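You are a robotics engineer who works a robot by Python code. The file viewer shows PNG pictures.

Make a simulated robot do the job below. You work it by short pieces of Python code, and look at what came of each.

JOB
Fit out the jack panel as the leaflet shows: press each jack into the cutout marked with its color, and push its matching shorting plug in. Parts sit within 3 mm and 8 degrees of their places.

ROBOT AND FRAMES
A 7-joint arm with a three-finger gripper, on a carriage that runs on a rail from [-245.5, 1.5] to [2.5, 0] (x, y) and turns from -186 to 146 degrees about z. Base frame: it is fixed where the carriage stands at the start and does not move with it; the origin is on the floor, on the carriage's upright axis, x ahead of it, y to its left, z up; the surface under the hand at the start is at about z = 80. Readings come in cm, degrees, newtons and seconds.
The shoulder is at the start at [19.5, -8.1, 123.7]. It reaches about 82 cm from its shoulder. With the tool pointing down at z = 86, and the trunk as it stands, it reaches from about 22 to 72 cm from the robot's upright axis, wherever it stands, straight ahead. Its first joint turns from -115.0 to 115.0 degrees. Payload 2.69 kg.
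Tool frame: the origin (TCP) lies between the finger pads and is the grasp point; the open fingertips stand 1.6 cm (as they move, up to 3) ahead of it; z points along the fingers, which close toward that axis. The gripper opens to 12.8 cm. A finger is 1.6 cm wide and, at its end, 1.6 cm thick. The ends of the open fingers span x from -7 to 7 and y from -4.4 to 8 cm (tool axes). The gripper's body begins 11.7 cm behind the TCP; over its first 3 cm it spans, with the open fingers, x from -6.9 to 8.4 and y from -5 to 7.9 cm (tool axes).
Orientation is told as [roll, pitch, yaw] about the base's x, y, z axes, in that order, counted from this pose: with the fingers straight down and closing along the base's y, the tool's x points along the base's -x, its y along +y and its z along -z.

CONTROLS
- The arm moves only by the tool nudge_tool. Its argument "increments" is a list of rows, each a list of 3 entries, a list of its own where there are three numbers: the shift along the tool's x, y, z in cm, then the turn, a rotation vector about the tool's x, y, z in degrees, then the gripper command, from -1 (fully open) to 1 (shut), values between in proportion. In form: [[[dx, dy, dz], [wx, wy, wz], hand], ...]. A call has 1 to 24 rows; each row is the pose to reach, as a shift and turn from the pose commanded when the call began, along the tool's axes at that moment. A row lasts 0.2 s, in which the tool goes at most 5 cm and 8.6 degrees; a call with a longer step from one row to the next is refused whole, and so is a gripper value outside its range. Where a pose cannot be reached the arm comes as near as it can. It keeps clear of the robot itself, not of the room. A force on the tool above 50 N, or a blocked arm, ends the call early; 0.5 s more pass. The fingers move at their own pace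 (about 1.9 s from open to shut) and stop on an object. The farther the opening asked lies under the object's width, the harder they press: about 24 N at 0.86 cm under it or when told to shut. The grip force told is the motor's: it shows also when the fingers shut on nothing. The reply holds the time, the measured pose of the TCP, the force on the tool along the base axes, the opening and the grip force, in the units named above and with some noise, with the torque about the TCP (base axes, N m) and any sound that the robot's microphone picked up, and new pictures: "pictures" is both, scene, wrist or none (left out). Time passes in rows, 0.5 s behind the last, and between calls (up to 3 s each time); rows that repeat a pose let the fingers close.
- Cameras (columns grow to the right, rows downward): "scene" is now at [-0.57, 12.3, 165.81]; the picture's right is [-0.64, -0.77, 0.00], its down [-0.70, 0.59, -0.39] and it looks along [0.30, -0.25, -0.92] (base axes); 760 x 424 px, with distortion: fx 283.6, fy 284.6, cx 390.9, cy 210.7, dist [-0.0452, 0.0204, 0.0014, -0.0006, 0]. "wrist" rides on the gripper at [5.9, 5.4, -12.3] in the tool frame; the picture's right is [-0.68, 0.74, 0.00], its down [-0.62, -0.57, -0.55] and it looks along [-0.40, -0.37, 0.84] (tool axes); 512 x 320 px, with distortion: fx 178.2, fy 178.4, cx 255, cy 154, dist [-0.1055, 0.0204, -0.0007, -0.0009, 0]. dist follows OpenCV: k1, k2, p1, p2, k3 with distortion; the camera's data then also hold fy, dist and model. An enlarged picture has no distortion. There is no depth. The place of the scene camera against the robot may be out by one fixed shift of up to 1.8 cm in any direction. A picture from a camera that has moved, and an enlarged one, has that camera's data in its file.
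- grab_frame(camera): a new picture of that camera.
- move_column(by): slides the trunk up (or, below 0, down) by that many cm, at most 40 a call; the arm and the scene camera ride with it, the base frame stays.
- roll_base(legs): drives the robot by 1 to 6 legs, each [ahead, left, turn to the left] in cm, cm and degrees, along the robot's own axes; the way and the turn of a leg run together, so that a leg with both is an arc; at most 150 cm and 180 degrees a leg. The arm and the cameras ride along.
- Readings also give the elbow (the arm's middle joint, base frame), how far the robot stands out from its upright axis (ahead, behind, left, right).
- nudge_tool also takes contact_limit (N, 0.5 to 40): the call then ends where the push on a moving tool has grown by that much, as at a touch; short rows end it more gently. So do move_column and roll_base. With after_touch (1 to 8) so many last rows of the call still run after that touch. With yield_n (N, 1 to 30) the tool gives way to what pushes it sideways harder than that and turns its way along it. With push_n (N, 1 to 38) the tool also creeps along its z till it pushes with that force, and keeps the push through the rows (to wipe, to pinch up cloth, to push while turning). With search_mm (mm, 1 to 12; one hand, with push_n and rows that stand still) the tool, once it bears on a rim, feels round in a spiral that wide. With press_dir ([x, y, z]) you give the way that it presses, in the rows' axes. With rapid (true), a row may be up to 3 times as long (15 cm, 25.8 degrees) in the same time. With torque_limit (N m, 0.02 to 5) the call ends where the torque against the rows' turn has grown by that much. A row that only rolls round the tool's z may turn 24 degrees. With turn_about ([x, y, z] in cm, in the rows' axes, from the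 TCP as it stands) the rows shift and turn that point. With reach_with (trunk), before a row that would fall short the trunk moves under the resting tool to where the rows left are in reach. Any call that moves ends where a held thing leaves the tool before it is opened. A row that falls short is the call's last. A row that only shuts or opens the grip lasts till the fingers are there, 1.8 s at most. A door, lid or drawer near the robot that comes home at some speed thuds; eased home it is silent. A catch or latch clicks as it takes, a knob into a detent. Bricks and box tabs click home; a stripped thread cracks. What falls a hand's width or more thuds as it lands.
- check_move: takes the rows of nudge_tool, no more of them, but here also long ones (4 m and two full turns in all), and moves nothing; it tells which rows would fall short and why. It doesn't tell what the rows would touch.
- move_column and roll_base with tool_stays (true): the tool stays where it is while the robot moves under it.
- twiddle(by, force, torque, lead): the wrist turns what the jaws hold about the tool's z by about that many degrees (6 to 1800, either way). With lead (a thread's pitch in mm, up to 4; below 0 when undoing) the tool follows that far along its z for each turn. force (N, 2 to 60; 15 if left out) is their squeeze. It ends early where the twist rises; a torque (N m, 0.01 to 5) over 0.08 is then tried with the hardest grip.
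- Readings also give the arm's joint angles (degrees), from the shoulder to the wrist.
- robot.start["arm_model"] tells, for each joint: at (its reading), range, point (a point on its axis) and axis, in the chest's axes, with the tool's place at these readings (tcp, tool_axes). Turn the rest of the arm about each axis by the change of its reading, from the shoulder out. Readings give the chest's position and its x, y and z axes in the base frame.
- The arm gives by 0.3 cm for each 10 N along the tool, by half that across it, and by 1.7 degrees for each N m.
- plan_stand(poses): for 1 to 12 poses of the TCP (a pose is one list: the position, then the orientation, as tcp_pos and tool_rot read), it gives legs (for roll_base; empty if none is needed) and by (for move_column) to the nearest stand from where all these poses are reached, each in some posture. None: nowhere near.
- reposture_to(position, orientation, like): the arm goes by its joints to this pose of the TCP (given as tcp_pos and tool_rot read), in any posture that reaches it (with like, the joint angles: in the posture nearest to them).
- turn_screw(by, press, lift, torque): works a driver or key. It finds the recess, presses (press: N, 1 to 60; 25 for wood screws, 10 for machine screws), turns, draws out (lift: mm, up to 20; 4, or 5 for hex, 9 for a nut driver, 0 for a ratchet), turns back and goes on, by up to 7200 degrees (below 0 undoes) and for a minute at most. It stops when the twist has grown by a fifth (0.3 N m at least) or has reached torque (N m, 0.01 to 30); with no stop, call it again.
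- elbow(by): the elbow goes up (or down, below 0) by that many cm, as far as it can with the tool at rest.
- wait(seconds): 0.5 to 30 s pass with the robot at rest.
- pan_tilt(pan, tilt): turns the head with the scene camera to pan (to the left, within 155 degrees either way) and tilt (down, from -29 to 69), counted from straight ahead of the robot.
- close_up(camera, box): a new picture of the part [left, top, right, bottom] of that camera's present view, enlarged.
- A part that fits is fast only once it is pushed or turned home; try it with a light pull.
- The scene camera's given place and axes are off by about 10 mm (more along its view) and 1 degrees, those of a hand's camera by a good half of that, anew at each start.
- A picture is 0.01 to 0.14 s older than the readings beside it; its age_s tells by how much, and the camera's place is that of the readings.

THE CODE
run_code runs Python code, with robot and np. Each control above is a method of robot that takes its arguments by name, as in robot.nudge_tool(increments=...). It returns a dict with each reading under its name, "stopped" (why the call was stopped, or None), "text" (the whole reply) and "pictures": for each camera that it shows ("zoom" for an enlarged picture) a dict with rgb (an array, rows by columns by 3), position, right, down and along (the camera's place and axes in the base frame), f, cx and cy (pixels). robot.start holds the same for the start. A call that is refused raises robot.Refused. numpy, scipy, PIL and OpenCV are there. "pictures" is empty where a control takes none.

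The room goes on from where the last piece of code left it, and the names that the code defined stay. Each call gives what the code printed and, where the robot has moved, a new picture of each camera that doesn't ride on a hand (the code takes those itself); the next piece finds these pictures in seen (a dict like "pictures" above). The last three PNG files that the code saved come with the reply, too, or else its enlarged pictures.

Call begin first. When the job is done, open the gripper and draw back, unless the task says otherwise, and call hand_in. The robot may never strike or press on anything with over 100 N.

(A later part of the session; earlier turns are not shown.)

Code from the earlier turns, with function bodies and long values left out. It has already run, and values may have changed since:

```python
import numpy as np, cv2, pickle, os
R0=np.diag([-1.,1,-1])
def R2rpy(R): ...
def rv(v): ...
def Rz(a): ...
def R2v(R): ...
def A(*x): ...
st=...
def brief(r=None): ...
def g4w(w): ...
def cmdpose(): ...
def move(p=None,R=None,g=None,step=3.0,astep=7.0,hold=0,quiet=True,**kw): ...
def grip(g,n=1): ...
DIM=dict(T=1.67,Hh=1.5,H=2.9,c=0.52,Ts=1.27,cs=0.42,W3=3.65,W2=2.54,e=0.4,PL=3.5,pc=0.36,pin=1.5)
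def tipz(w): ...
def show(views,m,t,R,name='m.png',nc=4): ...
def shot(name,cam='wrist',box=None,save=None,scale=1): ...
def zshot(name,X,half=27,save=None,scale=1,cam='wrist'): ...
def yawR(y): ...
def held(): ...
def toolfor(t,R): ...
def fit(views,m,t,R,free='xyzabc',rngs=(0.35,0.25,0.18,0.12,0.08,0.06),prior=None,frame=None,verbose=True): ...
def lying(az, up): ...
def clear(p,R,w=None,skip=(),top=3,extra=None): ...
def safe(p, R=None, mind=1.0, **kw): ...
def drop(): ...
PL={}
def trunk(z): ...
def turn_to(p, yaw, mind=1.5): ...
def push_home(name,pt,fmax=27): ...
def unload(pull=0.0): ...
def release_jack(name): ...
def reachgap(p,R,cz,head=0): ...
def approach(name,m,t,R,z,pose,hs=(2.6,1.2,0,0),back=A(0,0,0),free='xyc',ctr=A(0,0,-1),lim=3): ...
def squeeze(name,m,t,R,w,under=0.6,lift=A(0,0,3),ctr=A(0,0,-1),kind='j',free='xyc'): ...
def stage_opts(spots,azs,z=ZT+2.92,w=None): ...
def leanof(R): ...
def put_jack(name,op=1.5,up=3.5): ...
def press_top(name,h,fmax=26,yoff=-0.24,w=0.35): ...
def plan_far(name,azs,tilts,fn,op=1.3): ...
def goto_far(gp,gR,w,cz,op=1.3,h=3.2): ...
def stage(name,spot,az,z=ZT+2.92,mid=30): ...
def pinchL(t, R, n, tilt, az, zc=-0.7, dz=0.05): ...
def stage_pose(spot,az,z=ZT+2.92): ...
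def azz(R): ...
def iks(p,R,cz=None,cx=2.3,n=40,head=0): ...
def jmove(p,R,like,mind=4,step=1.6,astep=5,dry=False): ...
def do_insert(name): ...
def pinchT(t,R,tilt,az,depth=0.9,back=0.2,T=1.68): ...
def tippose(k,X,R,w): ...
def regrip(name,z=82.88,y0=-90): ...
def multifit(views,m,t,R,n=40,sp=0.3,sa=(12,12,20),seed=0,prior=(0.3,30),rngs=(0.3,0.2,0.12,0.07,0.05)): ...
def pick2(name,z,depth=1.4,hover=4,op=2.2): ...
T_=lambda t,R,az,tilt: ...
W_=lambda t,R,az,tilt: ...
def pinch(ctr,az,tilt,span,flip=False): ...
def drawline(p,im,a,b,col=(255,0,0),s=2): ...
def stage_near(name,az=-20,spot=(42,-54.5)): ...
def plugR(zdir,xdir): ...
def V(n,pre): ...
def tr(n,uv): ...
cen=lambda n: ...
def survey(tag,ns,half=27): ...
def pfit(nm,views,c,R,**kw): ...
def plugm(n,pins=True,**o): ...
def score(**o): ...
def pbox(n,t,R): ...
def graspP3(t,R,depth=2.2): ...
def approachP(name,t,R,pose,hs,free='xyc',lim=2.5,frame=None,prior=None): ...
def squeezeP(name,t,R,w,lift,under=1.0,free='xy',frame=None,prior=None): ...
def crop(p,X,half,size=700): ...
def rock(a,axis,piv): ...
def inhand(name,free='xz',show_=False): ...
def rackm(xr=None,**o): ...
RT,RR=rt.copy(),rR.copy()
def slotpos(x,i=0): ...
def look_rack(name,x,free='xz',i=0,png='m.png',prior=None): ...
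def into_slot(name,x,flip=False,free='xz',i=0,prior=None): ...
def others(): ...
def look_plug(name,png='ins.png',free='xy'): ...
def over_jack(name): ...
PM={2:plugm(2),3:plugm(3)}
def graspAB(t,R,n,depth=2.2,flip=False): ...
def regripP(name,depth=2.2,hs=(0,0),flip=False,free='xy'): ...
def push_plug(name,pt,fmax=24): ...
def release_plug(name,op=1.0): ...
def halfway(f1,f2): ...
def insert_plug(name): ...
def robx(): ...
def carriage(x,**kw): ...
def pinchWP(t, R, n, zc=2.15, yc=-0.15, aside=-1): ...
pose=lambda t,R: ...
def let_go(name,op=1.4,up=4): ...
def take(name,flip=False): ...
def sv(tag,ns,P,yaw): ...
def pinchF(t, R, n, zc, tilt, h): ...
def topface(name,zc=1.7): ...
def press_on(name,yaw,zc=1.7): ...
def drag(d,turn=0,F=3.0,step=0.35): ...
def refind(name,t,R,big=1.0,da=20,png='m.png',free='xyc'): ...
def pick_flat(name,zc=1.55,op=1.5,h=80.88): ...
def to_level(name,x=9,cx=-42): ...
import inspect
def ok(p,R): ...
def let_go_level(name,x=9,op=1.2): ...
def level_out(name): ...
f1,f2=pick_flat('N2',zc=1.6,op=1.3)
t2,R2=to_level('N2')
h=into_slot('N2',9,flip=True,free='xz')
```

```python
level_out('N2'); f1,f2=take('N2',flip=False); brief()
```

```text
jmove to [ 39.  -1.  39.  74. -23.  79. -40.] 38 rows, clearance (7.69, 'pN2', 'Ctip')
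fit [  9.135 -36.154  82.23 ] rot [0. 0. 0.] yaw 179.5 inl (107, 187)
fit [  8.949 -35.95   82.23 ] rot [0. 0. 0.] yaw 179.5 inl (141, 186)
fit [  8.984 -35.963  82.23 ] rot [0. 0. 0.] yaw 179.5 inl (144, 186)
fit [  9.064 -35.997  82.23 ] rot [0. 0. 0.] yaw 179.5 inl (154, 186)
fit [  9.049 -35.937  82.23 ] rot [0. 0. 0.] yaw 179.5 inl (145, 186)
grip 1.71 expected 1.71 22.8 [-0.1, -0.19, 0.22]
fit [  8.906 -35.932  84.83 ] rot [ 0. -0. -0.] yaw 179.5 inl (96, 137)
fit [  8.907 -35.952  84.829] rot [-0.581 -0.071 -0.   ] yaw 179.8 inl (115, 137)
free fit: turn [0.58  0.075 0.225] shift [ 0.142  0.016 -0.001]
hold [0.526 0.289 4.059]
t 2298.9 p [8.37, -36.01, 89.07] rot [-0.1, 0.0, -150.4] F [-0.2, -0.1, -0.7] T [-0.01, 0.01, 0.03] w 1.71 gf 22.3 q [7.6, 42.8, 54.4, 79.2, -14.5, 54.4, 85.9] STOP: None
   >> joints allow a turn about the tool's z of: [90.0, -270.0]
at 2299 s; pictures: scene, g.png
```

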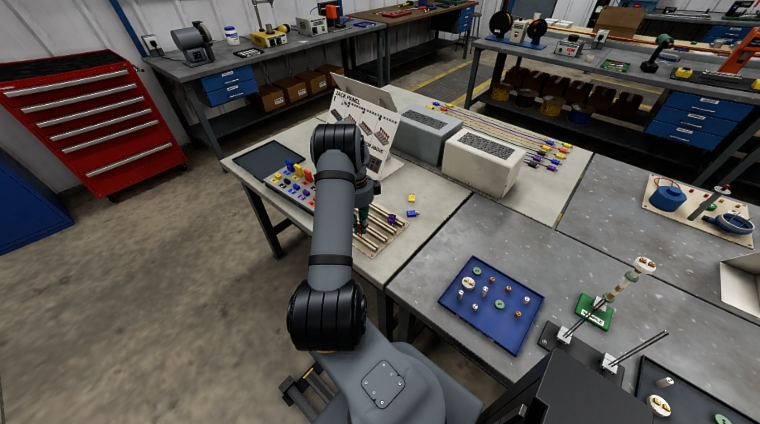

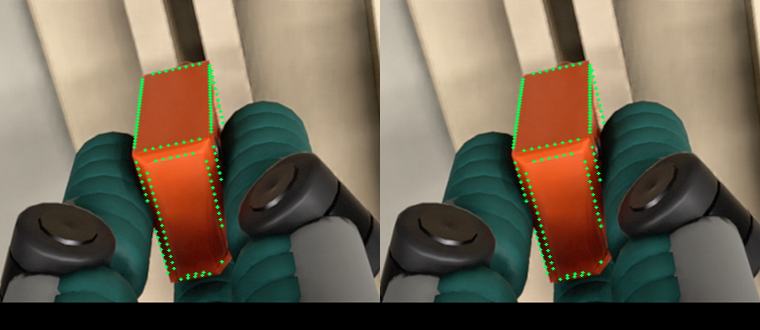

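```python
safe(A(*cmdpose()[0][:2],100),mind=0.3); turn_to(A(11,-38,100),32); carriage(2.5); res=insert_plug('N2'); print(res); brief()
```

```text
carriage [1.99, 0.02, 0.1] [2.12, -0.04, 116.66]
plug in panel frame [-0.113  0.127  3.986] [-0.029  0.084  0.316] jack [0.017 0.035 1.5  ] (115, 137) (144, 155) (84, 101) hold [0.52  0.284 4.059]
plug in panel frame [ 0.    -0.054  3.243] [ 0.067  0.005 -0.128] jack [0.021 0.033 1.5  ] (118, 136) (148, 154) (75, 88) hold [0.52  0.284 4.059]
plug in panel frame [ 0.012 -0.049  3.349] [-0.018  0.001 -0.057] jack [0.02  0.032 1.5  ] (121, 137) (141, 154) (80, 92) hold [0.519 0.285 4.059]
try (0, 0) first touch 3.07 now 2.68 2.76 [1.09 0.56 3.69]
   SOUND ['heard: snap'] t 2331.8
[(2.52, 2.9), (2.29, 4.0), (2.28, 7.0), (2.2, 8.5), (2.18, 9.3), (1.89, 7.7), (1.74, 8.2), (1.71, 10.3), (1.71, 16.2)] side [-1.66  1.22]
pull test [-0.26 -0.09 -2.91] moved 0.0
N2 plug base over panel 1.56 (112, 186)
True
t 2341.7 p [35.05, -37.58, 93.36] rot [-0.1, 0.3, 32.2] F [-0.8, 0.4, -0.1] T [0.0, -0.03, 0.0] w 5.03 gf 0.0 q [46.0, 12.7, 28.1, 124.2, -8.8, 31.8, -98.3] STOP: None
   >> mean force: [-0.29, 0.01, 0.23]
   >> joints allow a turn about the tool's z of: [290.0, -80.0]
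at 2342 s; pictures: scene, ins.png, seat.png
```

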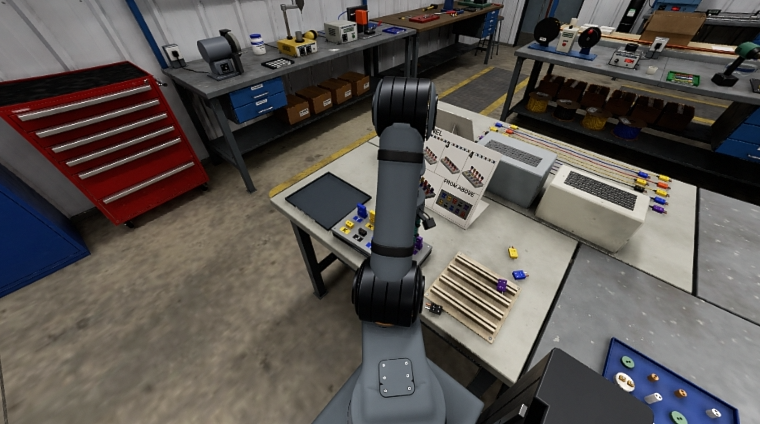

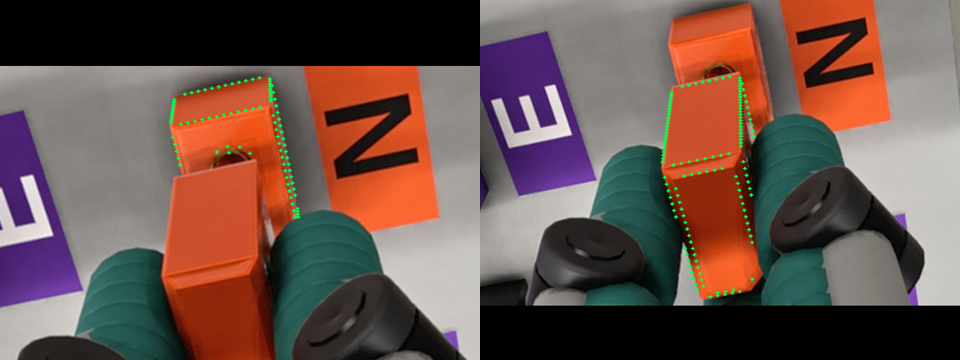

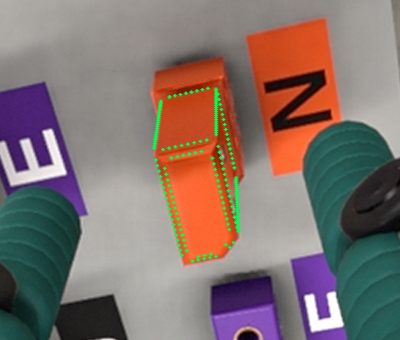

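```python
safe(A(*cmdpose()[0][:2],99),mind=0.3)
t,R=PL['K2']; gp,gR,w=pinchF(t,R,2,1.55,0,80.88); grip(g4w(6)); turn_to(A(20,-50,99),R2rpy(gR)[2]); turn_to(gp+A(0,0,9),R2rpy(gR)[2]); move(hold=1)
t,R=refind('K2',A(t[0],t[1],80.62),R,big=0.8,da=10,free='xyc',png='k.png')
if st.fitq[0]>0.5*st.fitq[1]:
    st.skip=('pK2',); f1,f2=pick_flat('K2',zc=1.6); brief()
```

```text
fit [  8.804 -66.913  80.62 ] rot [-75.875 -48.404  -0.   ] yaw 32.5 inl (173, 206)
[(0.57, 'pK2', 'Ctip'), (2.31, 'pT2', 'Atip'), (6.92, 'rack', 'Ak1')]
fit [  8.788 -67.004  80.62 ] rot [-75.805 -48.514   0.   ] yaw 32.6 inl (140, 172)
fit [  8.821 -67.036  80.62 ] rot [-75.794 -48.532  -0.   ] yaw 32.6 inl (118, 176)
fit [  8.832 -67.002  80.62 ] rot [-75.777 -48.558   0.   ] yaw 32.7 inl (121, 180)
floor True -0.0
fit [  8.835 -67.083  80.62 ] rot [-75.821 -48.489  -0.   ] yaw 32.6 inl (108, 174)
grip 3.03 expected 3.18 20.8 [-0.05, -0.04, -0.1]
fit [  8.774 -66.925  83.62 ] rot [-75.587 -48.853  -0.   ] yaw 32.9 inl (95, 111)
fit [  8.762 -66.928  83.647] rot [-76.395 -49.199  -0.373] yaw 32.6 inl (100, 111)
free fit: turn [-0.867  0.053 -0.47 ] shift [ 0.022 -0.027  0.17 ]
hold [-0.072 -2.699  2.53 ]
t 2369.1 p [7.33, -64.8, 86.1] rot [0.1, 0.0, 32.4] F [-0.4, -0.4, 0.2] T [0.01, -0.01, 0.01] w 3.03 gf 20.3 q [84.1, 8.9, 68.1, 55.8, -17.9, 65.9, -143.3] STOP: None
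   >> joints allow a turn about the tool's z of: [330.0, -30.0]
at 2370 s; pictures: scene, k.png, g.png
```

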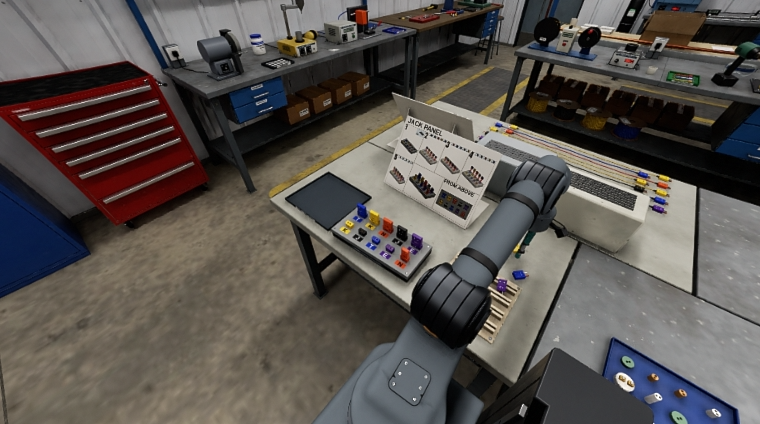

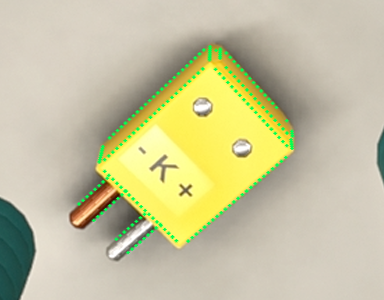

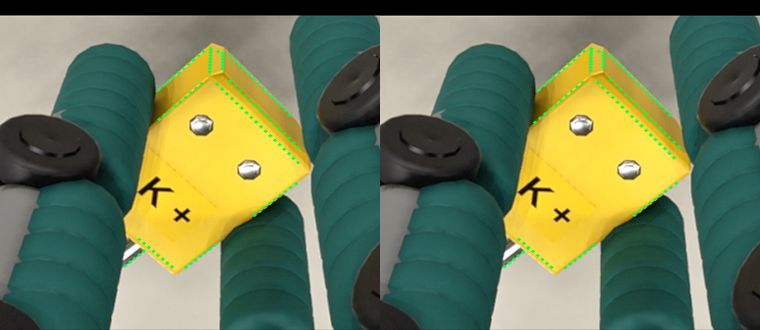

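```python
halfway(f1,f2); safe(A(*cmdpose()[0][:2],96),mind=0.3); safe(A(20,-48,101)); t2,R2=to_level('K2'); halfway(held(),(t2,R2))
h=into_slot('K2',9,flip=True,free='xz')
if h<0.5: let_go_level('K2')
os.remove('g.png')
```

```text
carriage [-42.23, 0.06, 0.1] [-41.93, 0.23, 116.8]
(np.float64(-90.22696434894488), np.float64(90.43383727184471)) [(0.43, 'rails0', 'Ctip'), (1.37, 'rack', 'Ck1'), (1.79, 'table', 'Cprox')]
jmove to [   5.    0.   75.  111. -130.  111. -120.] 38 rows, clearance (10.58, 'rails0', 'Ctip')
t 2428.0 p [9.19, -33.48, 87.21] rot [90.2, 0.0, -180.0] F [-0.1, -0.2, 0.3] T [0.02, -0.01, -0.04] w 3.03 gf 20.2 q [17.8, -15.8, 95.3, 88.4, -127.5, 110.1, -121.9] STOP: None
   >> mean force: [-0.35, 0.03, -0.02]
   >> joints allow a turn about the tool's z of: [360.0, -50.0]
fit [  9.095 -36.014  84.523] rot [ 0.788  0.028 -0.   ] yaw -179.9 inl (88, 110)
turn [-0.767  0.005  0.4  ] shift [-0.014 -0.034  0.011]
fit [  9.095 -36.031  84.534] rot [ 0.404  0.031 -0.   ] yaw 179.9 inl (90, 110)
fit [ 11.741 -36.002  82.234] rot [0. 0. 0.] yaw -0.5 inl (193, 205)
plug vs slot [ 0.093 -0.053  2.3  ] rack shift [0.002 0.086 0.021]
fit [  9.002 -35.977  84.078] rot [ 0.  0. -0.] yaw 179.5 inl (91, 110)
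fit [ 11.73  -35.99   82.242] rot [0. 0. 0.] yaw -0.2 inl (185, 212)
plug vs slot [0.01  0.003 1.836] rack shift [-0.009  0.098  0.029]
dy 0 height 1.58 [0.6, -0.6, 0.3]
dy 0.12 height 1.62 [0.2, 0.2, -0.3]
dy -0.12 height 0.60 [-0.1, 0.5, 0.1]
seated at 0.21 [0.7, -1.1, 0.4]
fit [  8.912 -36.327  82.23 ] rot [0. 0. 0.] yaw 179.5 inl (76, 161)
at 2449 s; pictures: scene, m.png, put.png
```

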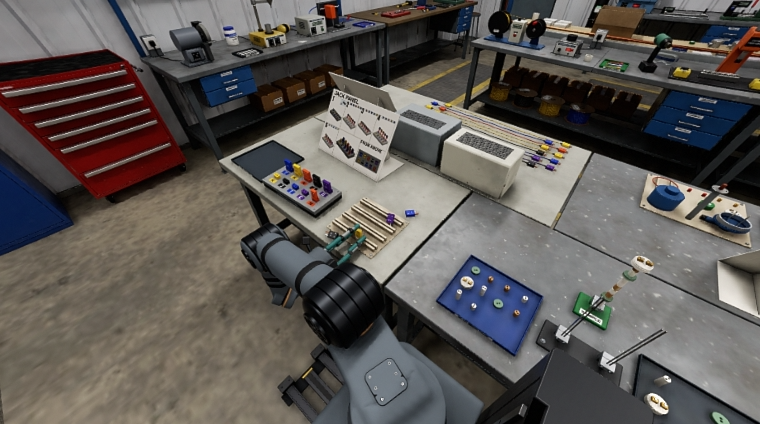

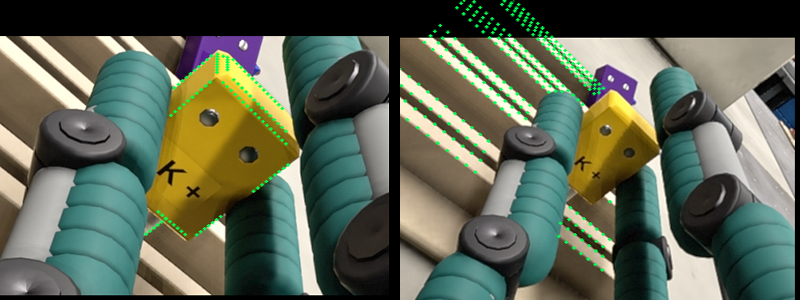

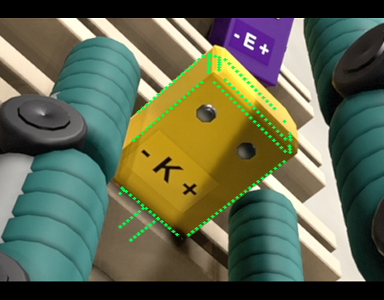

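```python
level_out('K2'); f1,f2=take('K2',flip=False); brief()
```

```text
jmove to [ 39.  -2.  39.  74. -23.  80. -40.] 38 rows, clearance (7.7, 'pK2', 'Ctip')
fit [  8.98  -36.063  82.23 ] rot [0. 0. 0.] yaw 179.5 inl (100, 187)
fit [  8.889 -35.944  82.23 ] rot [0. 0. 0.] yaw 179.5 inl (158, 186)
fit [  8.866 -35.947  82.23 ] rot [0. 0. 0.] yaw 179.5 inl (148, 186)
fit [  8.853 -35.952  82.23 ] rot [0. 0. 0.] yaw 179.5 inl (137, 186)
fit [  8.849 -35.976  82.23 ] rot [0. 0. 0.] yaw 179.5 inl (147, 186)
grip 1.68 expected 1.71 22.1 [0.08, -0.04, 0.58]
fit [  8.797 -35.967  84.83 ] rot [ 0.  0. -0.] yaw 179.5 inl (70, 137)
fit [  8.816 -35.975  84.841] rot [-0.857 -0.617 -0.005] yaw 178.5 inl (109, 140)
free fit: turn [ 0.847  0.632 -1.002] shift [ 0.034 -0.     0.011]
hold [0.606 0.33  4.059]
t 2478.4 p [8.12, -36.05, 88.9] rot [-0.2, 0.0, -150.3] F [-0.4, 0.4, -0.4] T [0.0, 0.0, -0.01] w 1.68 gf 23.0 q [9.6, 39.9, 54.0, 80.7, -14.0, 53.1, 86.9] STOP: None
   >> joints allow a turn about the tool's z of: [90.0, -270.0]
at 2478 s; pictures: scene, g.png
```

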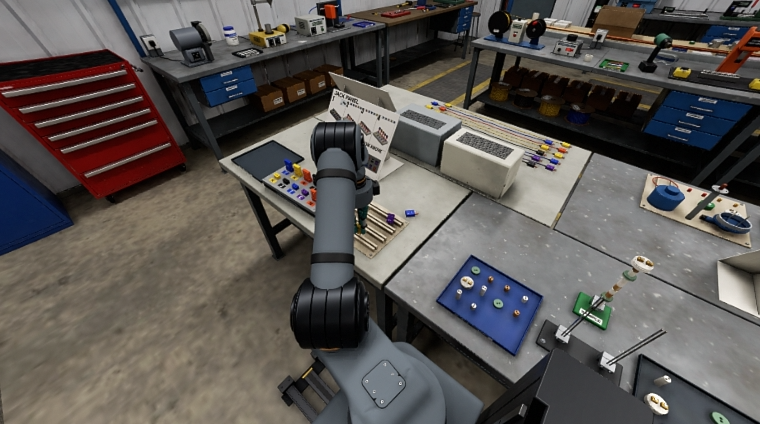

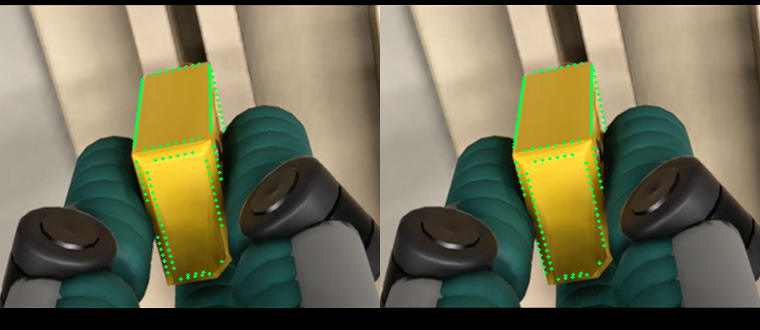

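```python
safe(A(*cmdpose()[0][:2],100),mind=0.3); turn_to(A(11,-38,100),32); carriage(2.5); res=insert_plug('K2'); print(res); brief()
```

```text
carriage [1.93, 0.03, 0.1] [2.23, -0.14, 116.78]
plug in panel frame [-0.129 -0.088  3.831] [-0.169  0.1    0.246] jack [0.07  0.016 1.5  ] (93, 138) (272, 296) (78, 95) hold [0.627 0.347 4.053]
plug in panel frame [-0.035 -0.035  3.353] [-0.029  0.001 -0.171] jack [0.06  0.027 1.5  ] (93, 138) (288, 290) (70, 85) hold [0.623 0.352 4.053]
plug in panel frame [0.039 0.032 3.27 ] [ 0.033 -0.038 -0.152] jack [0.043 0.026 1.5  ] (95, 138) (290, 292) (80, 93) hold [0.627 0.35  4.053]
try (0, 0) first touch 2.79 now 2.52 2.49 [2.69 0.11 3.85]
   SOUND ['heard: snap'] t 2508.7
[(2.34, 3.9), (2.04, 3.2), (2.09, 5.0), (2.03, 6.5), (1.82, 8.7), (1.62, 9.5), (1.51, 8.4), (1.39, 8.4), (1.39, 11.8), (1.39, 14.1), (1.39, 18.4)] side [-0.08  0.94]
pull test [ 1.81 -1.92 -1.86] moved 0.0
K2 plug base over panel 1.61 (48, 186)
True
t 2520.9 p [59.02, -36.46, 93.18] rot [-0.4, 0.2, 33.0] F [0.1, -0.7, -0.6] T [0.01, 0.01, 0.0] w 5.06 gf 0.1 q [35.7, 0.0, 53.5, 69.4, -18.5, 66.5, -86.6] STOP: None
   >> mean force: [-0.07, 0.01, -0.17]
   >> joints allow a turn about the tool's z of: [280.0, -90.0]
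at 2521 s; pictures: scene, ins.png, seat.png
```

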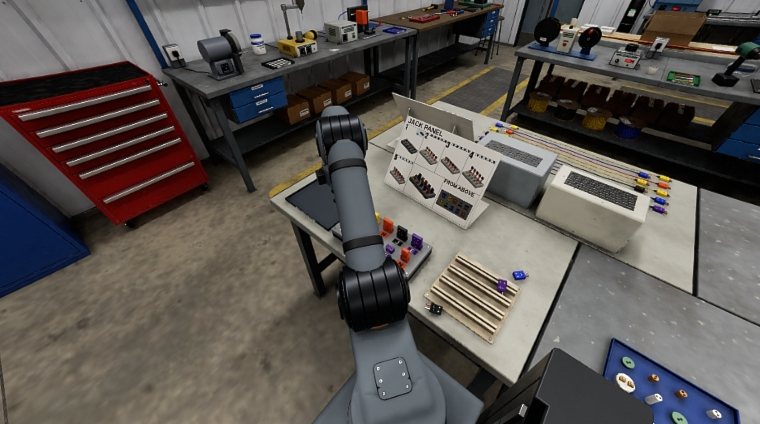

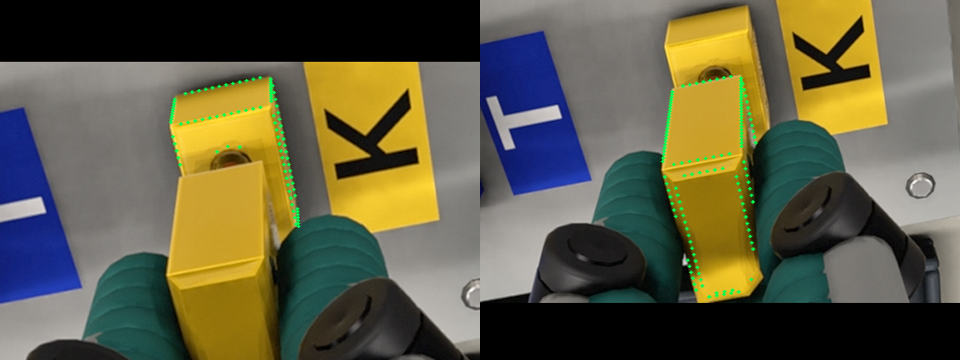

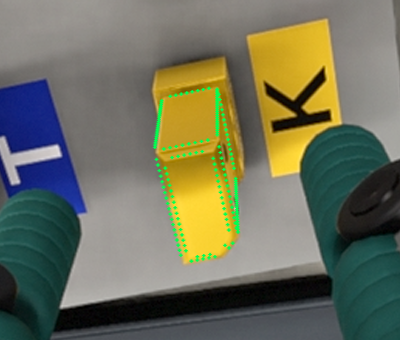

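```python
safe(A(*cmdpose()[0][:2],101),mind=0.3); turn_to(A(50,-42,101),-20); carriage(-42)
t,R=PL['T2']; gp,gR,w=pinchF(t,R,2,1.55,0,80.88); grip(g4w(6)); turn_to(gp+A(0,0,10),R2rpy(gR)[2]); move(hold=1)
t,R=refind('T2',A(t[0],t[1],80.62),R,big=0.8,da=10,free='xyc',png='k.png')
gp,gR,w=pinchF(t,R,2,1.55,0,80.88); print(clear(gp,gR,w+1.2,skip=('table','pT2'),top=3)); p=shot('t0',save='w.png',scale=2)
```

```text
carriage [-41.29, 0.09, 0.6] [-41.5, 0.2, 116.69]
NO [  3.567 -57.552  93.054] [  0.      0.    -43.431] would fall short: row 3 (row 3: the arm is stretched; short by 3.0 cm and 4.0 degrees; no clear posture reaches the last pose from here; it does with the tool turned by [-10.0, -11.0, 0.0] degrees about the base axes; with reach_with the robot looks for a place from which the rows are in reach)
Traceback (most recent call last):
  File "code170", line 2, in <module>
    t,R=PL['T2']; gp,gR,w=pinchF(t,R,2,1.55,0,80.88); grip(g4w(6)); turn_to(gp+A(0,0,10),R2rpy(gR)[2]); move(hold=1)
                                                                    ~~~~~~~^^^^^^^^^^^^^^^^^^^^^^^^^^^
RuntimeError: unreachable
at 2529 s; pictures: scene
```

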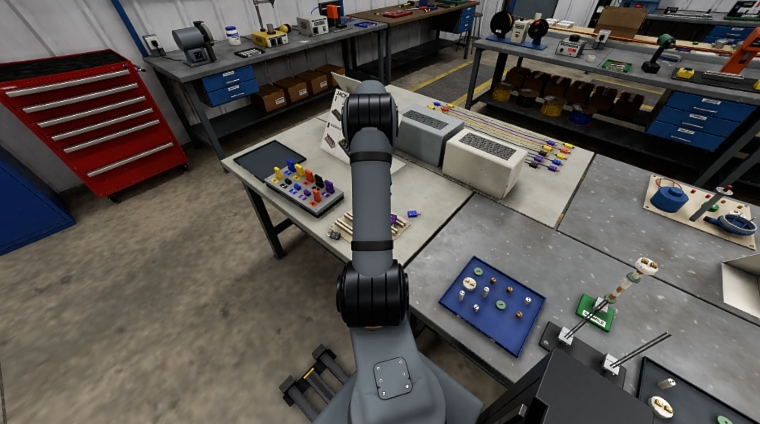

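```python
brief(); safe(A(-5,-42,101)); carriage(-20)
t,R=PL['T2']; gp,gR,w=pinchF(t,R,2,1.55,0,80.88); grip(g4w(6)); turn_to(gp+A(0,0,10),R2rpy(gR)[2]); move(hold=1)
t,R=refind('T2',A(t[0],t[1],80.62),R,big=0.8,da=10,free='xyc',png='k.png')
gp,gR,w=pinchF(t,R,2,1.55,0,80.88); print(clear(gp,gR,w+1.2,skip=('table','pT2'),top=3)); p=shot('t0',save='w.png',scale=2)
```

```text
t 2528.9 p [6.27, -41.48, 100.91] rot [0.3, -0.2, -19.5] F [0.8, -0.6, 0.2] T [0.01, -0.01, -0.02] w 6.07 gf 0.0 q [36.3, 12.5, 40.6, 76.1, -20.5, 74.6, -49.9] STOP: None
   >> mean force: [0.13, 0.12, -0.03]
   >> joints allow a turn about the tool's z of: [240.0, -130.0]
carriage [-20.21, -0.12, 0.4] [-20.07, 0.03, 116.63]
fit [  1.708 -59.634  80.62 ] rot [-65.279  61.956   0.   ] yaw -43.5 inl (99, 206)
[(0.53, 'rack', 'Atip'), (2.18, 'rails3', 'Ak1'), (2.51, 'pE2', 'Ak1')]
at 2541 s; pictures: scene, k.png, w.png
```

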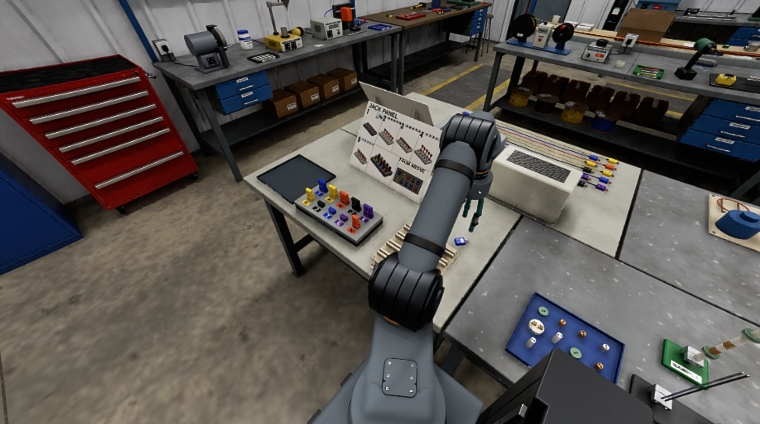

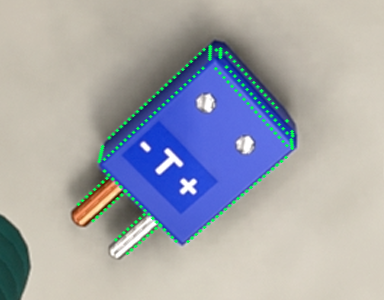

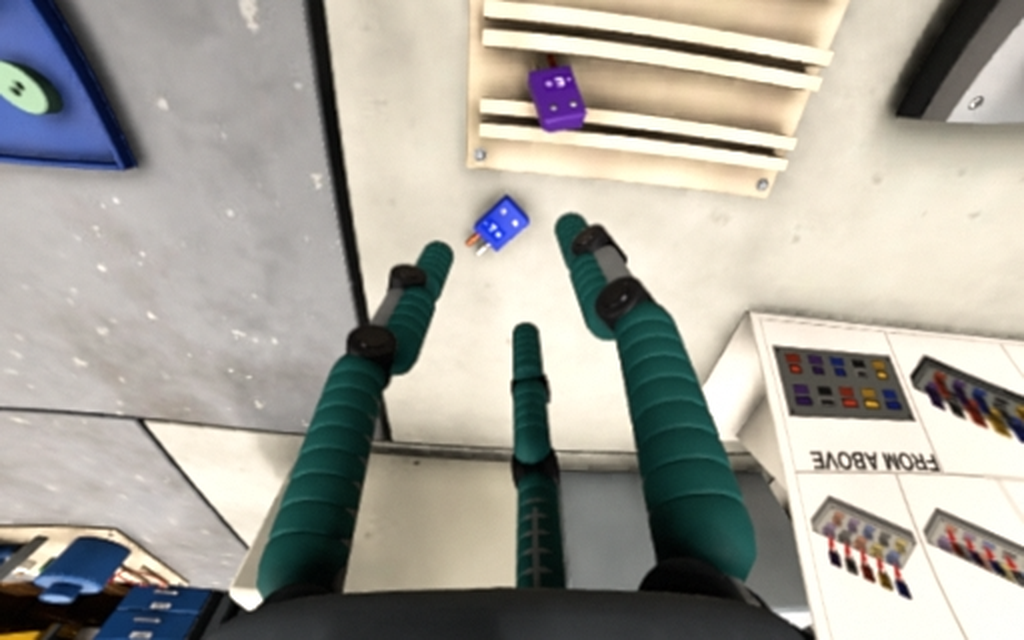

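```python
st.skip=('pT2',); f1,f2=pick_flat('T2',zc=1.6,op=1.2); brief()
```

```text
[(0.44, 'pT2', 'Ctip'), (0.5, 'rack', 'Atip'), (2.15, 'rails3', 'Ak1')]
fit [  1.772 -59.544  80.62 ] rot [-65.066  62.181  -0.   ] yaw -43.7 inl (105, 171)
fit [  1.812 -59.593  80.62 ] rot [-64.903  62.351   0.   ] yaw -43.9 inl (134, 169)
fit [  1.787 -59.545  80.62 ] rot [-65.197  62.043   0.   ] yaw -43.6 inl (138, 165)
floor True 0.05
fit [  1.776 -59.529  80.62 ] rot [-65.038  62.21    0.   ] yaw -43.7 inl (123, 169)
grip 3.0 expected 3.18 21.2 [-0.01, 0.07, -0.34]
fit [  1.804 -59.495  83.62 ] rot [-64.834  62.422  -0.   ] yaw -43.9 inl (83, 110)
fit [  1.805 -59.491  83.631] rot [-65.497  62.103  -0.76 ] yaw -44.0 inl (91, 110)
free fit: turn [-0.26   0.232 -0.964] shift [-0.005 -0.011  0.048]
hold [-0.058 -2.747  2.58 ]
t 2559.7 p [3.63, -57.62, 86.07] rot [-0.3, -0.2, -43.3] F [1.1, 0.3, -1.0] T [-0.03, 0.02, 0.02] w 3.0 gf 20.1 q [54.8, 24.6, 59.8, 75.2, -14.1, 52.0, -48.9] STOP: None
   >> joints allow a turn about the tool's z of: [230.0, -130.0]
at 2561 s; pictures: scene, g.png
```

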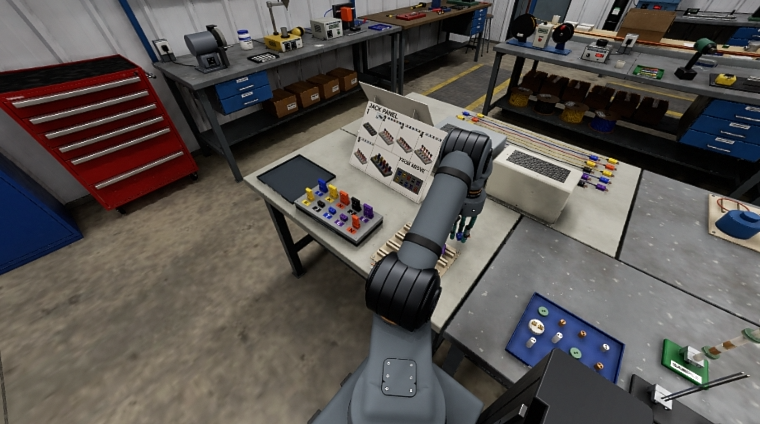

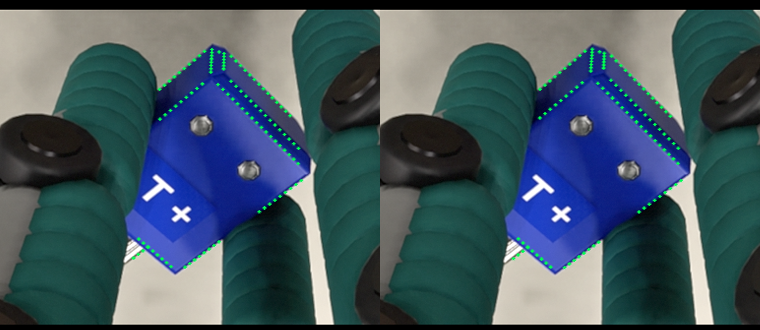

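```python
def to_level(name,x=9,cx=-42):
    safe(A(*cmdpose()[0][:2],max(94,cmdpose()[0][2])),mind=0.3); turn_to(A(8+robx()-cx,-41,101),-20); carriage(cx)
    gp,gR=toolfor(slotpos(x)+A(0,0,2.3),RR@Rz(180)); c=clear(gp-A(0,0,2.3),gR,st.r['grip_width']+1.2,skip=st.skip,top=3); print(leanof(gR),c)
    if c[0][0]<0.05: raise RuntimeError('no room')
    safe(A(x+2,-36,103),yawR(-20))
    jmove(gp+A(0,2,10),gR,[4,0,70,100,-129,109,-130]); safe(gp,gR,mind=0.3); move(hold=1); brief()
    st.lock=True; t,R=held(); m=PM[int(name[1])]; p=zshot('j',t+R@A(0,0,0.8),27); t2,R2=fit([p],m,t,R,'xyzabc',rngs=(0.2,0.12,0.08,0.05),prior=(0.08,4),frame=R)
    print('turn',R2v(R.T@R2),'shift',R.T@(t2-t)); show([p],m,t2,R2,'g.png'); return t2,R2
halfway(f1,f2); t2,R2=to_level('T2'); halfway(held(),(t2,R2))
h=into_slot('T2',9,flip=True,free='xz')
if h<0.5: let_go_level('T2')
os.remove('g.png')
```

```text
carriage [-41.99, 0.06, 0.3] [-42.21, 0.31, 116.63]
(np.float64(-89.97902796941187), np.float64(90.12899362071447)) [(0.48, 'rails0', 'Btip'), (1.43, 'rack', 'Bk1'), (1.87, 'table', 'Bprox')]
jmove to [   5.    0.   75.  111. -131.  110. -120.] 38 rows, clearance (10.61, 'rails0', 'Ctip')
t 2597.5 p [9.12, -33.5, 87.37] rot [90.0, -0.4, 179.8] F [0.7, 0.4, -0.3] T [0.0, 0.04, 0.0] w 3.0 gf 20.7 q [17.9, -15.5, 94.8, 88.9, -127.3, 109.7, -122.0] STOP: None
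   >> mean force: [-0.03, 0.13, -0.62]
   >> joints allow a turn about the tool's z of: [360.0, -50.0]
fit [  9.037 -36.061  84.574] rot [ 1.296 -0.765  0.008] yaw 178.1 inl (79, 110)
turn [-1.296  0.763 -1.258] shift [-0.022 -0.037  0.009]
fit [  9.032 -36.08   84.586] rot [ 0.659 -0.366  0.002] yaw 178.8 inl (77, 110)
fit [ 11.735 -36.095  82.249] rot [0. 0. 0.] yaw -0.3 inl (195, 210)
plug vs slot [ 0.036 -0.     2.337] rack shift [-0.004 -0.008  0.037]
fit [  8.995 -36.079  84.1  ] rot [ 0. -0.  0.] yaw 179.7 inl (77, 110)
fit [ 11.738 -36.133  82.25 ] rot [0. 0. 0.] yaw -0.4 inl (203, 216)
plug vs slot [-0.004  0.033  1.85 ] rack shift [-0.001 -0.045  0.037]
dy 0 height 0.60 [0.3, 0.6, -0.2]
seated at 0.22 [0.4, 0.3, 1.1]
fit [  8.92  -36.323  82.23 ] rot [0. 0. 0.] yaw 179.5 inl (81, 161)
at 2611 s; pictures: scene, m.png, put.png
```

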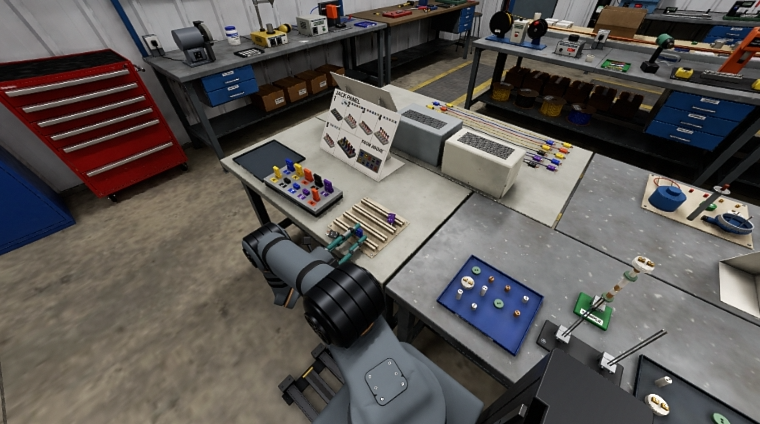

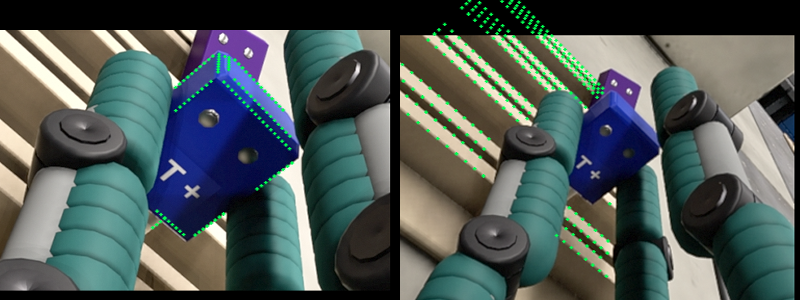

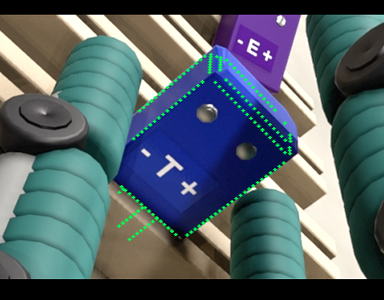

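```python
level_out('T2'); f1,f2=take('T2',flip=False); brief()
```

```text
jmove to [ 39.  -1.  39.  73. -23.  80. -40.] 38 rows, clearance (7.71, 'pT2', 'Ctip')
fit [  9.056 -36.026  82.23 ] rot [0. 0. 0.] yaw 179.5 inl (100, 187)
fit [  9.06  -35.876  82.23 ] rot [0. 0. 0.] yaw 179.5 inl (132, 186)
fit [  9.029 -35.86   82.23 ] rot [0. 0. 0.] yaw 179.5 inl (130, 186)
fit [  8.991 -35.841  82.23 ] rot [0. 0. 0.] yaw 179.5 inl (129, 186)
fit [  8.965 -35.829  82.23 ] rot [0. 0. 0.] yaw 179.5 inl (134, 186)
grip 1.69 expected 1.71 22.5 [0.06, -0.06, 0.04]
fit [  8.927 -35.846  84.83 ] rot [0. 0. 0.] yaw 179.5 inl (78, 137)
fit [  8.938 -35.836  84.842] rot [-0.939 -0.516 -0.004] yaw 178.0 inl (91, 140)
free fit: turn [ 0.927  0.536 -1.56 ] shift [0.027 0.008 0.012]
hold [0.606 0.36  4.059]
t 2640.3 p [7.99, -35.88, 88.91] rot [0.0, 0.0, -150.6] F [-0.7, 1.1, 0.0] T [-0.01, -0.02, -0.01] w 1.69 gf 22.5 q [8.9, 41.1, 54.3, 80.1, -14.0, 53.2, 86.8] STOP: None
   >> joints allow a turn about the tool's z of: [90.0, -270.0]
at 2640 s; pictures: scene, g.png
```

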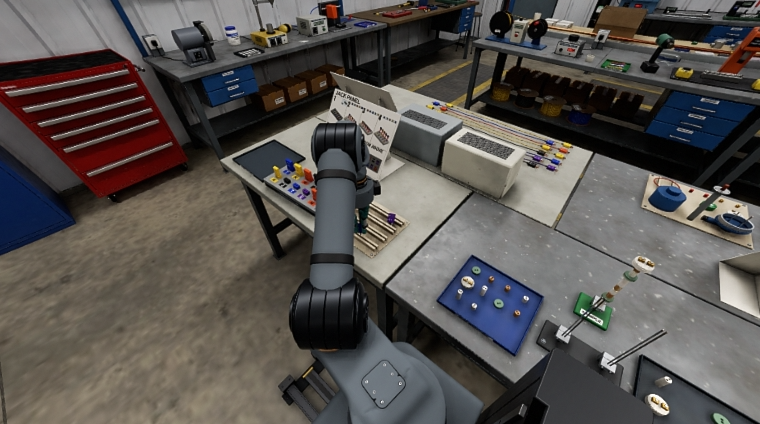

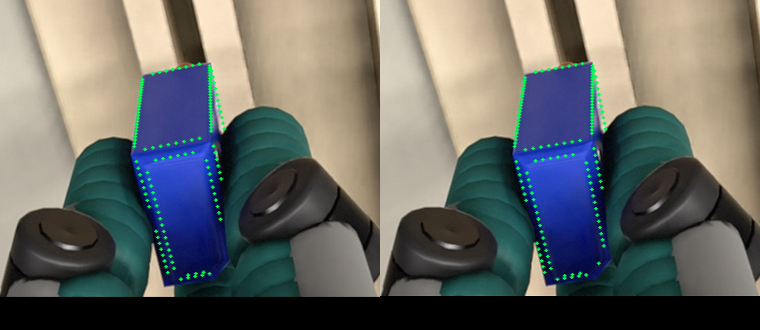

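```python
safe(A(*cmdpose()[0][:2],100),mind=0.3); turn_to(A(11,-38,100),32); carriage(2.5); res=insert_plug('T2'); print(res); brief()
```

```text
carriage [1.74, -0.08, 0.3] [1.76, -0.04, 116.77]
plug in panel frame [-0.011 -0.087  3.959] [-0.038 -0.108  0.131] jack [0.04  0.024 1.5  ] (77, 139) (238, 297) (86, 104) hold [0.607 0.336 4.053]
plug in panel frame [-0.028  0.026  3.25 ] [ 0.021 -0.096 -0.301] jack [0.032 0.039 1.5  ] (80, 139) (242, 290) (76, 89) hold [0.637 0.375 4.052]
plug in panel frame [-0.001  0.005  3.335] [-0.019  0.023  0.196] jack [0.045 0.037 1.5  ] (79, 139) (237, 292) (78, 93) hold [0.634 0.375 4.052]
try (0, 0) first touch 2.84 now 2.81 2.78 [1.85 2.02 6.6 ]
try (0.1, 0) first touch 2.69 now 2.19 2.34 [ 0.45 -0.1   2.94]
   SOUND ['heard: snap'] t 2675.7
[(2.2, 2.8), (2.1, 2.9), (1.97, 5.9), (1.92, 7.1), (1.76, 8.4), (1.81, 11.1), (1.37, 7.9), (1.35, 9.3), (1.35, 12.0), (1.35, 17.1)] side [0.17 0.04]
pull test [-0.51 -0.15 -3.24] moved 0.0
T2 plug base over panel 1.62 (87, 186)
True
t 2684.6 p [47.08, -36.99, 93.1] rot [-0.4, 0.0, 33.0] F [0.7, 0.7, 0.0] T [0.02, 0.0, 0.02] w 5.03 gf 0.0 q [40.2, 4.9, 38.7, 102.2, -11.9, 45.0, -89.3] STOP: None
   >> mean force: [0.18, 0.7, 0.17]
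   >> joints allow a turn about the tool's z of: [280.0, -90.0]
at 2685 s; pictures: scene, ins.png, seat.png
```

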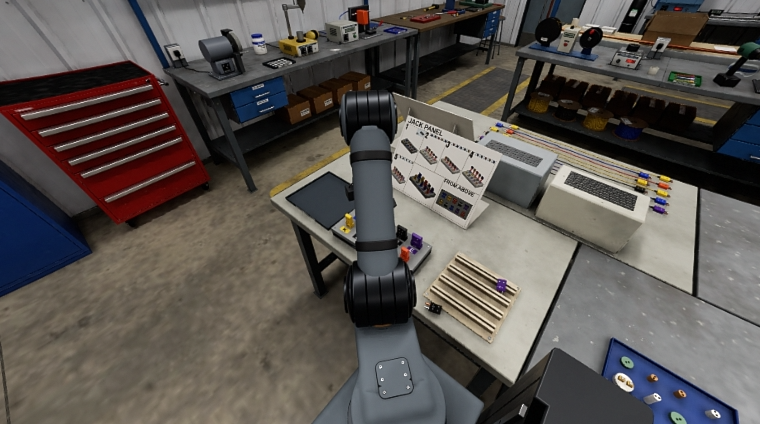

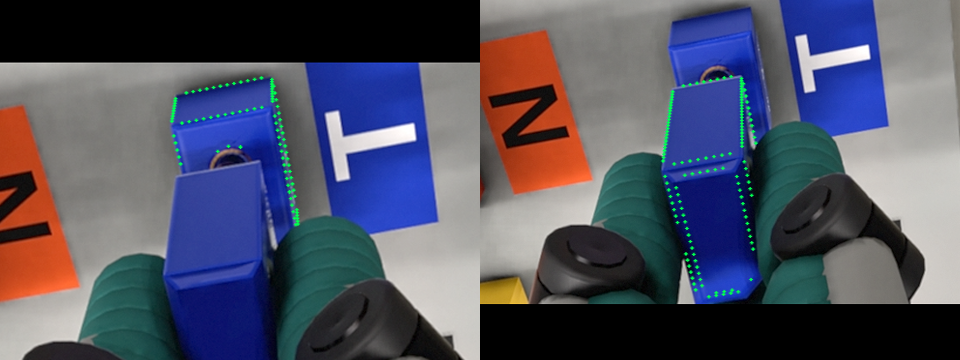

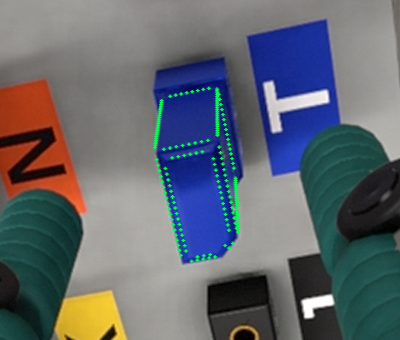

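```python
safe(A(*cmdpose()[0][:2],101),mind=0.3); turn_to(A(30,-44,101),-20); carriage(-20); grip(g4w(7))
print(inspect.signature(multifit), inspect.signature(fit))
t,R=PL['E2']; c=t+R@A(0,0,1.5); ps=[]
for yaw in (-60,30,-150):
    turn_to(A(c[0],c[1],93.5),yaw); move(hold=1); ps.append(zshot('e',c,30))
t2,R2=fit(ps,PM[2],t,R,'xyzabc',rngs=(0.3,0.2,0.12,0.08,0.06)); show(ps,PM[2],t2,R2,'m.png'); print(t2,R2)
```

```text
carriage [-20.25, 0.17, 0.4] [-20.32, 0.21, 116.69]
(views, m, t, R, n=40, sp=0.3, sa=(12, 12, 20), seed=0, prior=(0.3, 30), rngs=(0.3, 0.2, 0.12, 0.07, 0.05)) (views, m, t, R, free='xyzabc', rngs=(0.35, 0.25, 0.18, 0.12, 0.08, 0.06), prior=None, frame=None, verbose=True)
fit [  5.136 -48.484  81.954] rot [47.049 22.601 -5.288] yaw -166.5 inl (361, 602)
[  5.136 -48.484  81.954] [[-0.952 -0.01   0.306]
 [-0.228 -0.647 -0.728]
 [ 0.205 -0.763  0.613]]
at 2707 s; pictures: scene, m.png
```

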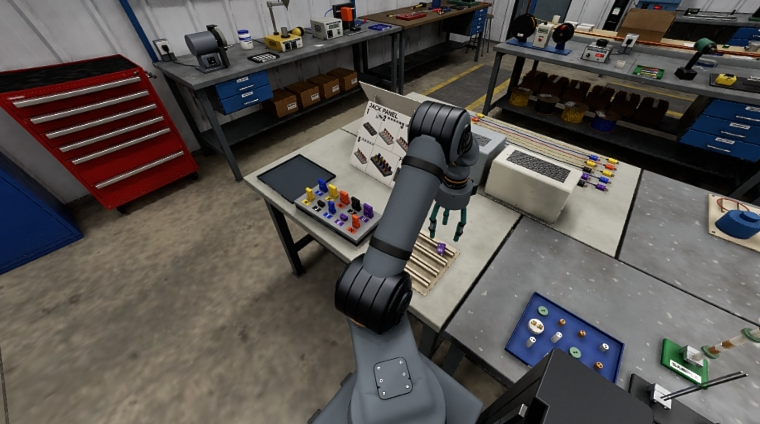

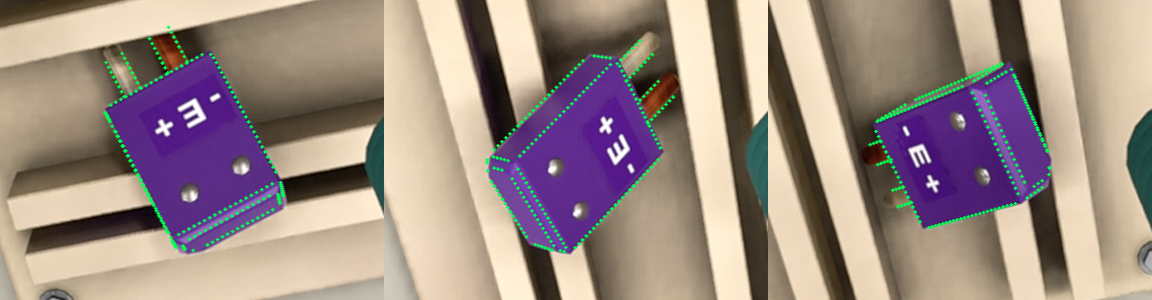

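```python
PL['E2']=(t2,R2); t,R=t2,R2
def pinchG(t,R,n,th,zc,yc):
    W=DIM['W%d'%n]; r=(W/2+0.8)/0.866; w=2*(r-0.8); gR=R@rv(A(th,0,0))@R0
    return t+R@A(0,yc,zc)-gR@A(-0.07,-0.5*r,tipz(w)),gR,w
a=pinchG(*PL['N2'][:1],lying(250,-1),2,90,1.6,0); b=pinchF(PL['N2'][0],lying(250,-1),2,1.6,0,PL['N2'][0][2]); print(a[0]-b[0],R2v(a[1].T@b[1]))
for th in (45,55,65):
  for zc,yc in ((2.2,-0.15),(2.4,-0.15),(2.4,0.0),(2.6,0.0),(2.6,0.15)):
    gp,gR,w=pinchG(t,R,2,th,zc,yc); print(th,zc,yc,np.round(leanof(gR)),[clear(gp,gR,w+o,skip=('pE2',),top=2) for o in (-0.2,1.3)], clear(gp,gR,w+1.3,top=1))
```

```text
[-0.009  0.003  0.   ] [-0.  0.  0.]
45 2.2 -0.15 [166.  13.] [[(0.07, 'rails3', 'Btip'), (1.55, 'rack', 'Btip')], [(0.31, 'rails3', 'Btip'), (1.2, 'rails2', 'Btip')]] [(0.31, 'rails3', 'Btip')]
45 2.4 -0.15 [166.  13.] [[(0.14, 'rails3', 'Btip'), (1.67, 'rack', 'Btip')], [(0.28, 'rails3', 'Btip'), (1.38, 'rails2', 'Btip')]] [(0.28, 'rails3', 'Btip')]
45 2.4 0.0 [166.  13.] [[(0.01, 'rails3', 'Btip'), (1.56, 'rack', 'Btip')], [(0.13, 'rails3', 'Btip'), (1.42, 'rack', 'Btip')]] [(0.13, 'rails3', 'Btip')]
45 2.6 0.0 [166.  13.] [[(0.12, 'rails3', 'Btip'), (1.68, 'rack', 'Btip')], [(0.14, 'rails3', 'Btip'), (1.54, 'rack', 'Btip')]] [(0.14, 'rails3', 'Btip')]
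45 2.6 0.15 [166.  13.] [[(0.0, 'rails3', 'Btip'), (1.56, 'rack', 'Btip')], [(-0.01, 'rails3', 'Btip'), (1.43, 'rack', 'Btip')]] [(-0.01, 'rails3', 'Btip')]
55 2.2 -0.15 [-149.   12.] [[(0.08, 'rails3', 'Btip'), (1.56, 'rack', 'Btip')], [(0.28, 'rails3', 'Btip'), (1.19, 'rails2', 'Btip')]] [(0.28, 'rails3', 'Btip')]
55 2.4 -0.15 [-149.   12.] [[(0.15, 'rails3', 'Btip'), (1.68, 'rack', 'Btip')], [(0.24, 'rails3', 'Btip'), (1.37, 'rails2', 'Btip')]] [(0.24, 'rails3', 'Btip')]
55 2.4 0.0 [-149.   12.] [[(0.01, 'rails3', 'Btip'), (1.56, 'rack', 'Btip')], [(0.09, 'rails3', 'Btip'), (1.37, 'rack', 'Btip')]] [(0.09, 'rails3', 'Btip')]
55 2.6 0.0 [-149.   12.] [[(0.12, 'rails3', 'Btip'), (1.69, 'rack', 'Btip')], [(0.09, 'rails3', 'Btip'), (1.49, 'rack', 'Btip')]] [(0.09, 'rails3', 'Btip')]
55 2.6 0.15 [-149.   12.] [[(0.01, 'rails3', 'Btip'), (1.57, 'rack', 'Btip')], [(-0.06, 'rails3', 'Btip'), (1.37, 'rack', 'Btip')]] [(-0.06, 'rails3', 'Btip')]
65 2.2 -0.15 [-116.   18.] [[(0.09, 'rails3', 'Btip'), (1.56, 'rack', 'Btip')], [(0.23, 'rails3', 'Btip'), (1.19, 'rails2', 'Btip')]] [(0.23, 'rails3', 'Btip')]
65 2.4 -0.15 [-116.   18.] [[(0.16, 'rails3', 'Btip'), (1.69, 'rack', 'Btip')], [(0.19, 'rails3', 'Btip'), (1.37, 'rails2', 'Btip')]] [(0.19, 'rails3', 'Btip')]
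65 2.4 0.0 [-116.   18.] [[(0.02, 'rails3', 'Btip'), (1.57, 'rack', 'Btip')], [(0.04, 'rails3', 'Btip'), (1.31, 'rack', 'Btip')]] [(0.04, 'rails3', 'Btip')]
65 2.6 0.0 [-116.   18.] [[(0.13, 'rails3', 'Btip'), (1.69, 'rack', 'Btip')], [(0.03, 'rails3', 'Btip'), (1.43, 'rack', 'Btip')]] [(0.03, 'rails3', 'Btip')]
65 2.6 0.15 [-116.   18.] [[(0.02, 'rails3', 'Btip'), (1.58, 'rack', 'Btip')], [(-0.12, 'rails3', 'Btip'), (1.32, 'rack', 'Btip')]] [(-0.12, 'rails3', 'Btip')]
at 2707 s; pictures: none, as the robot has not moved
```

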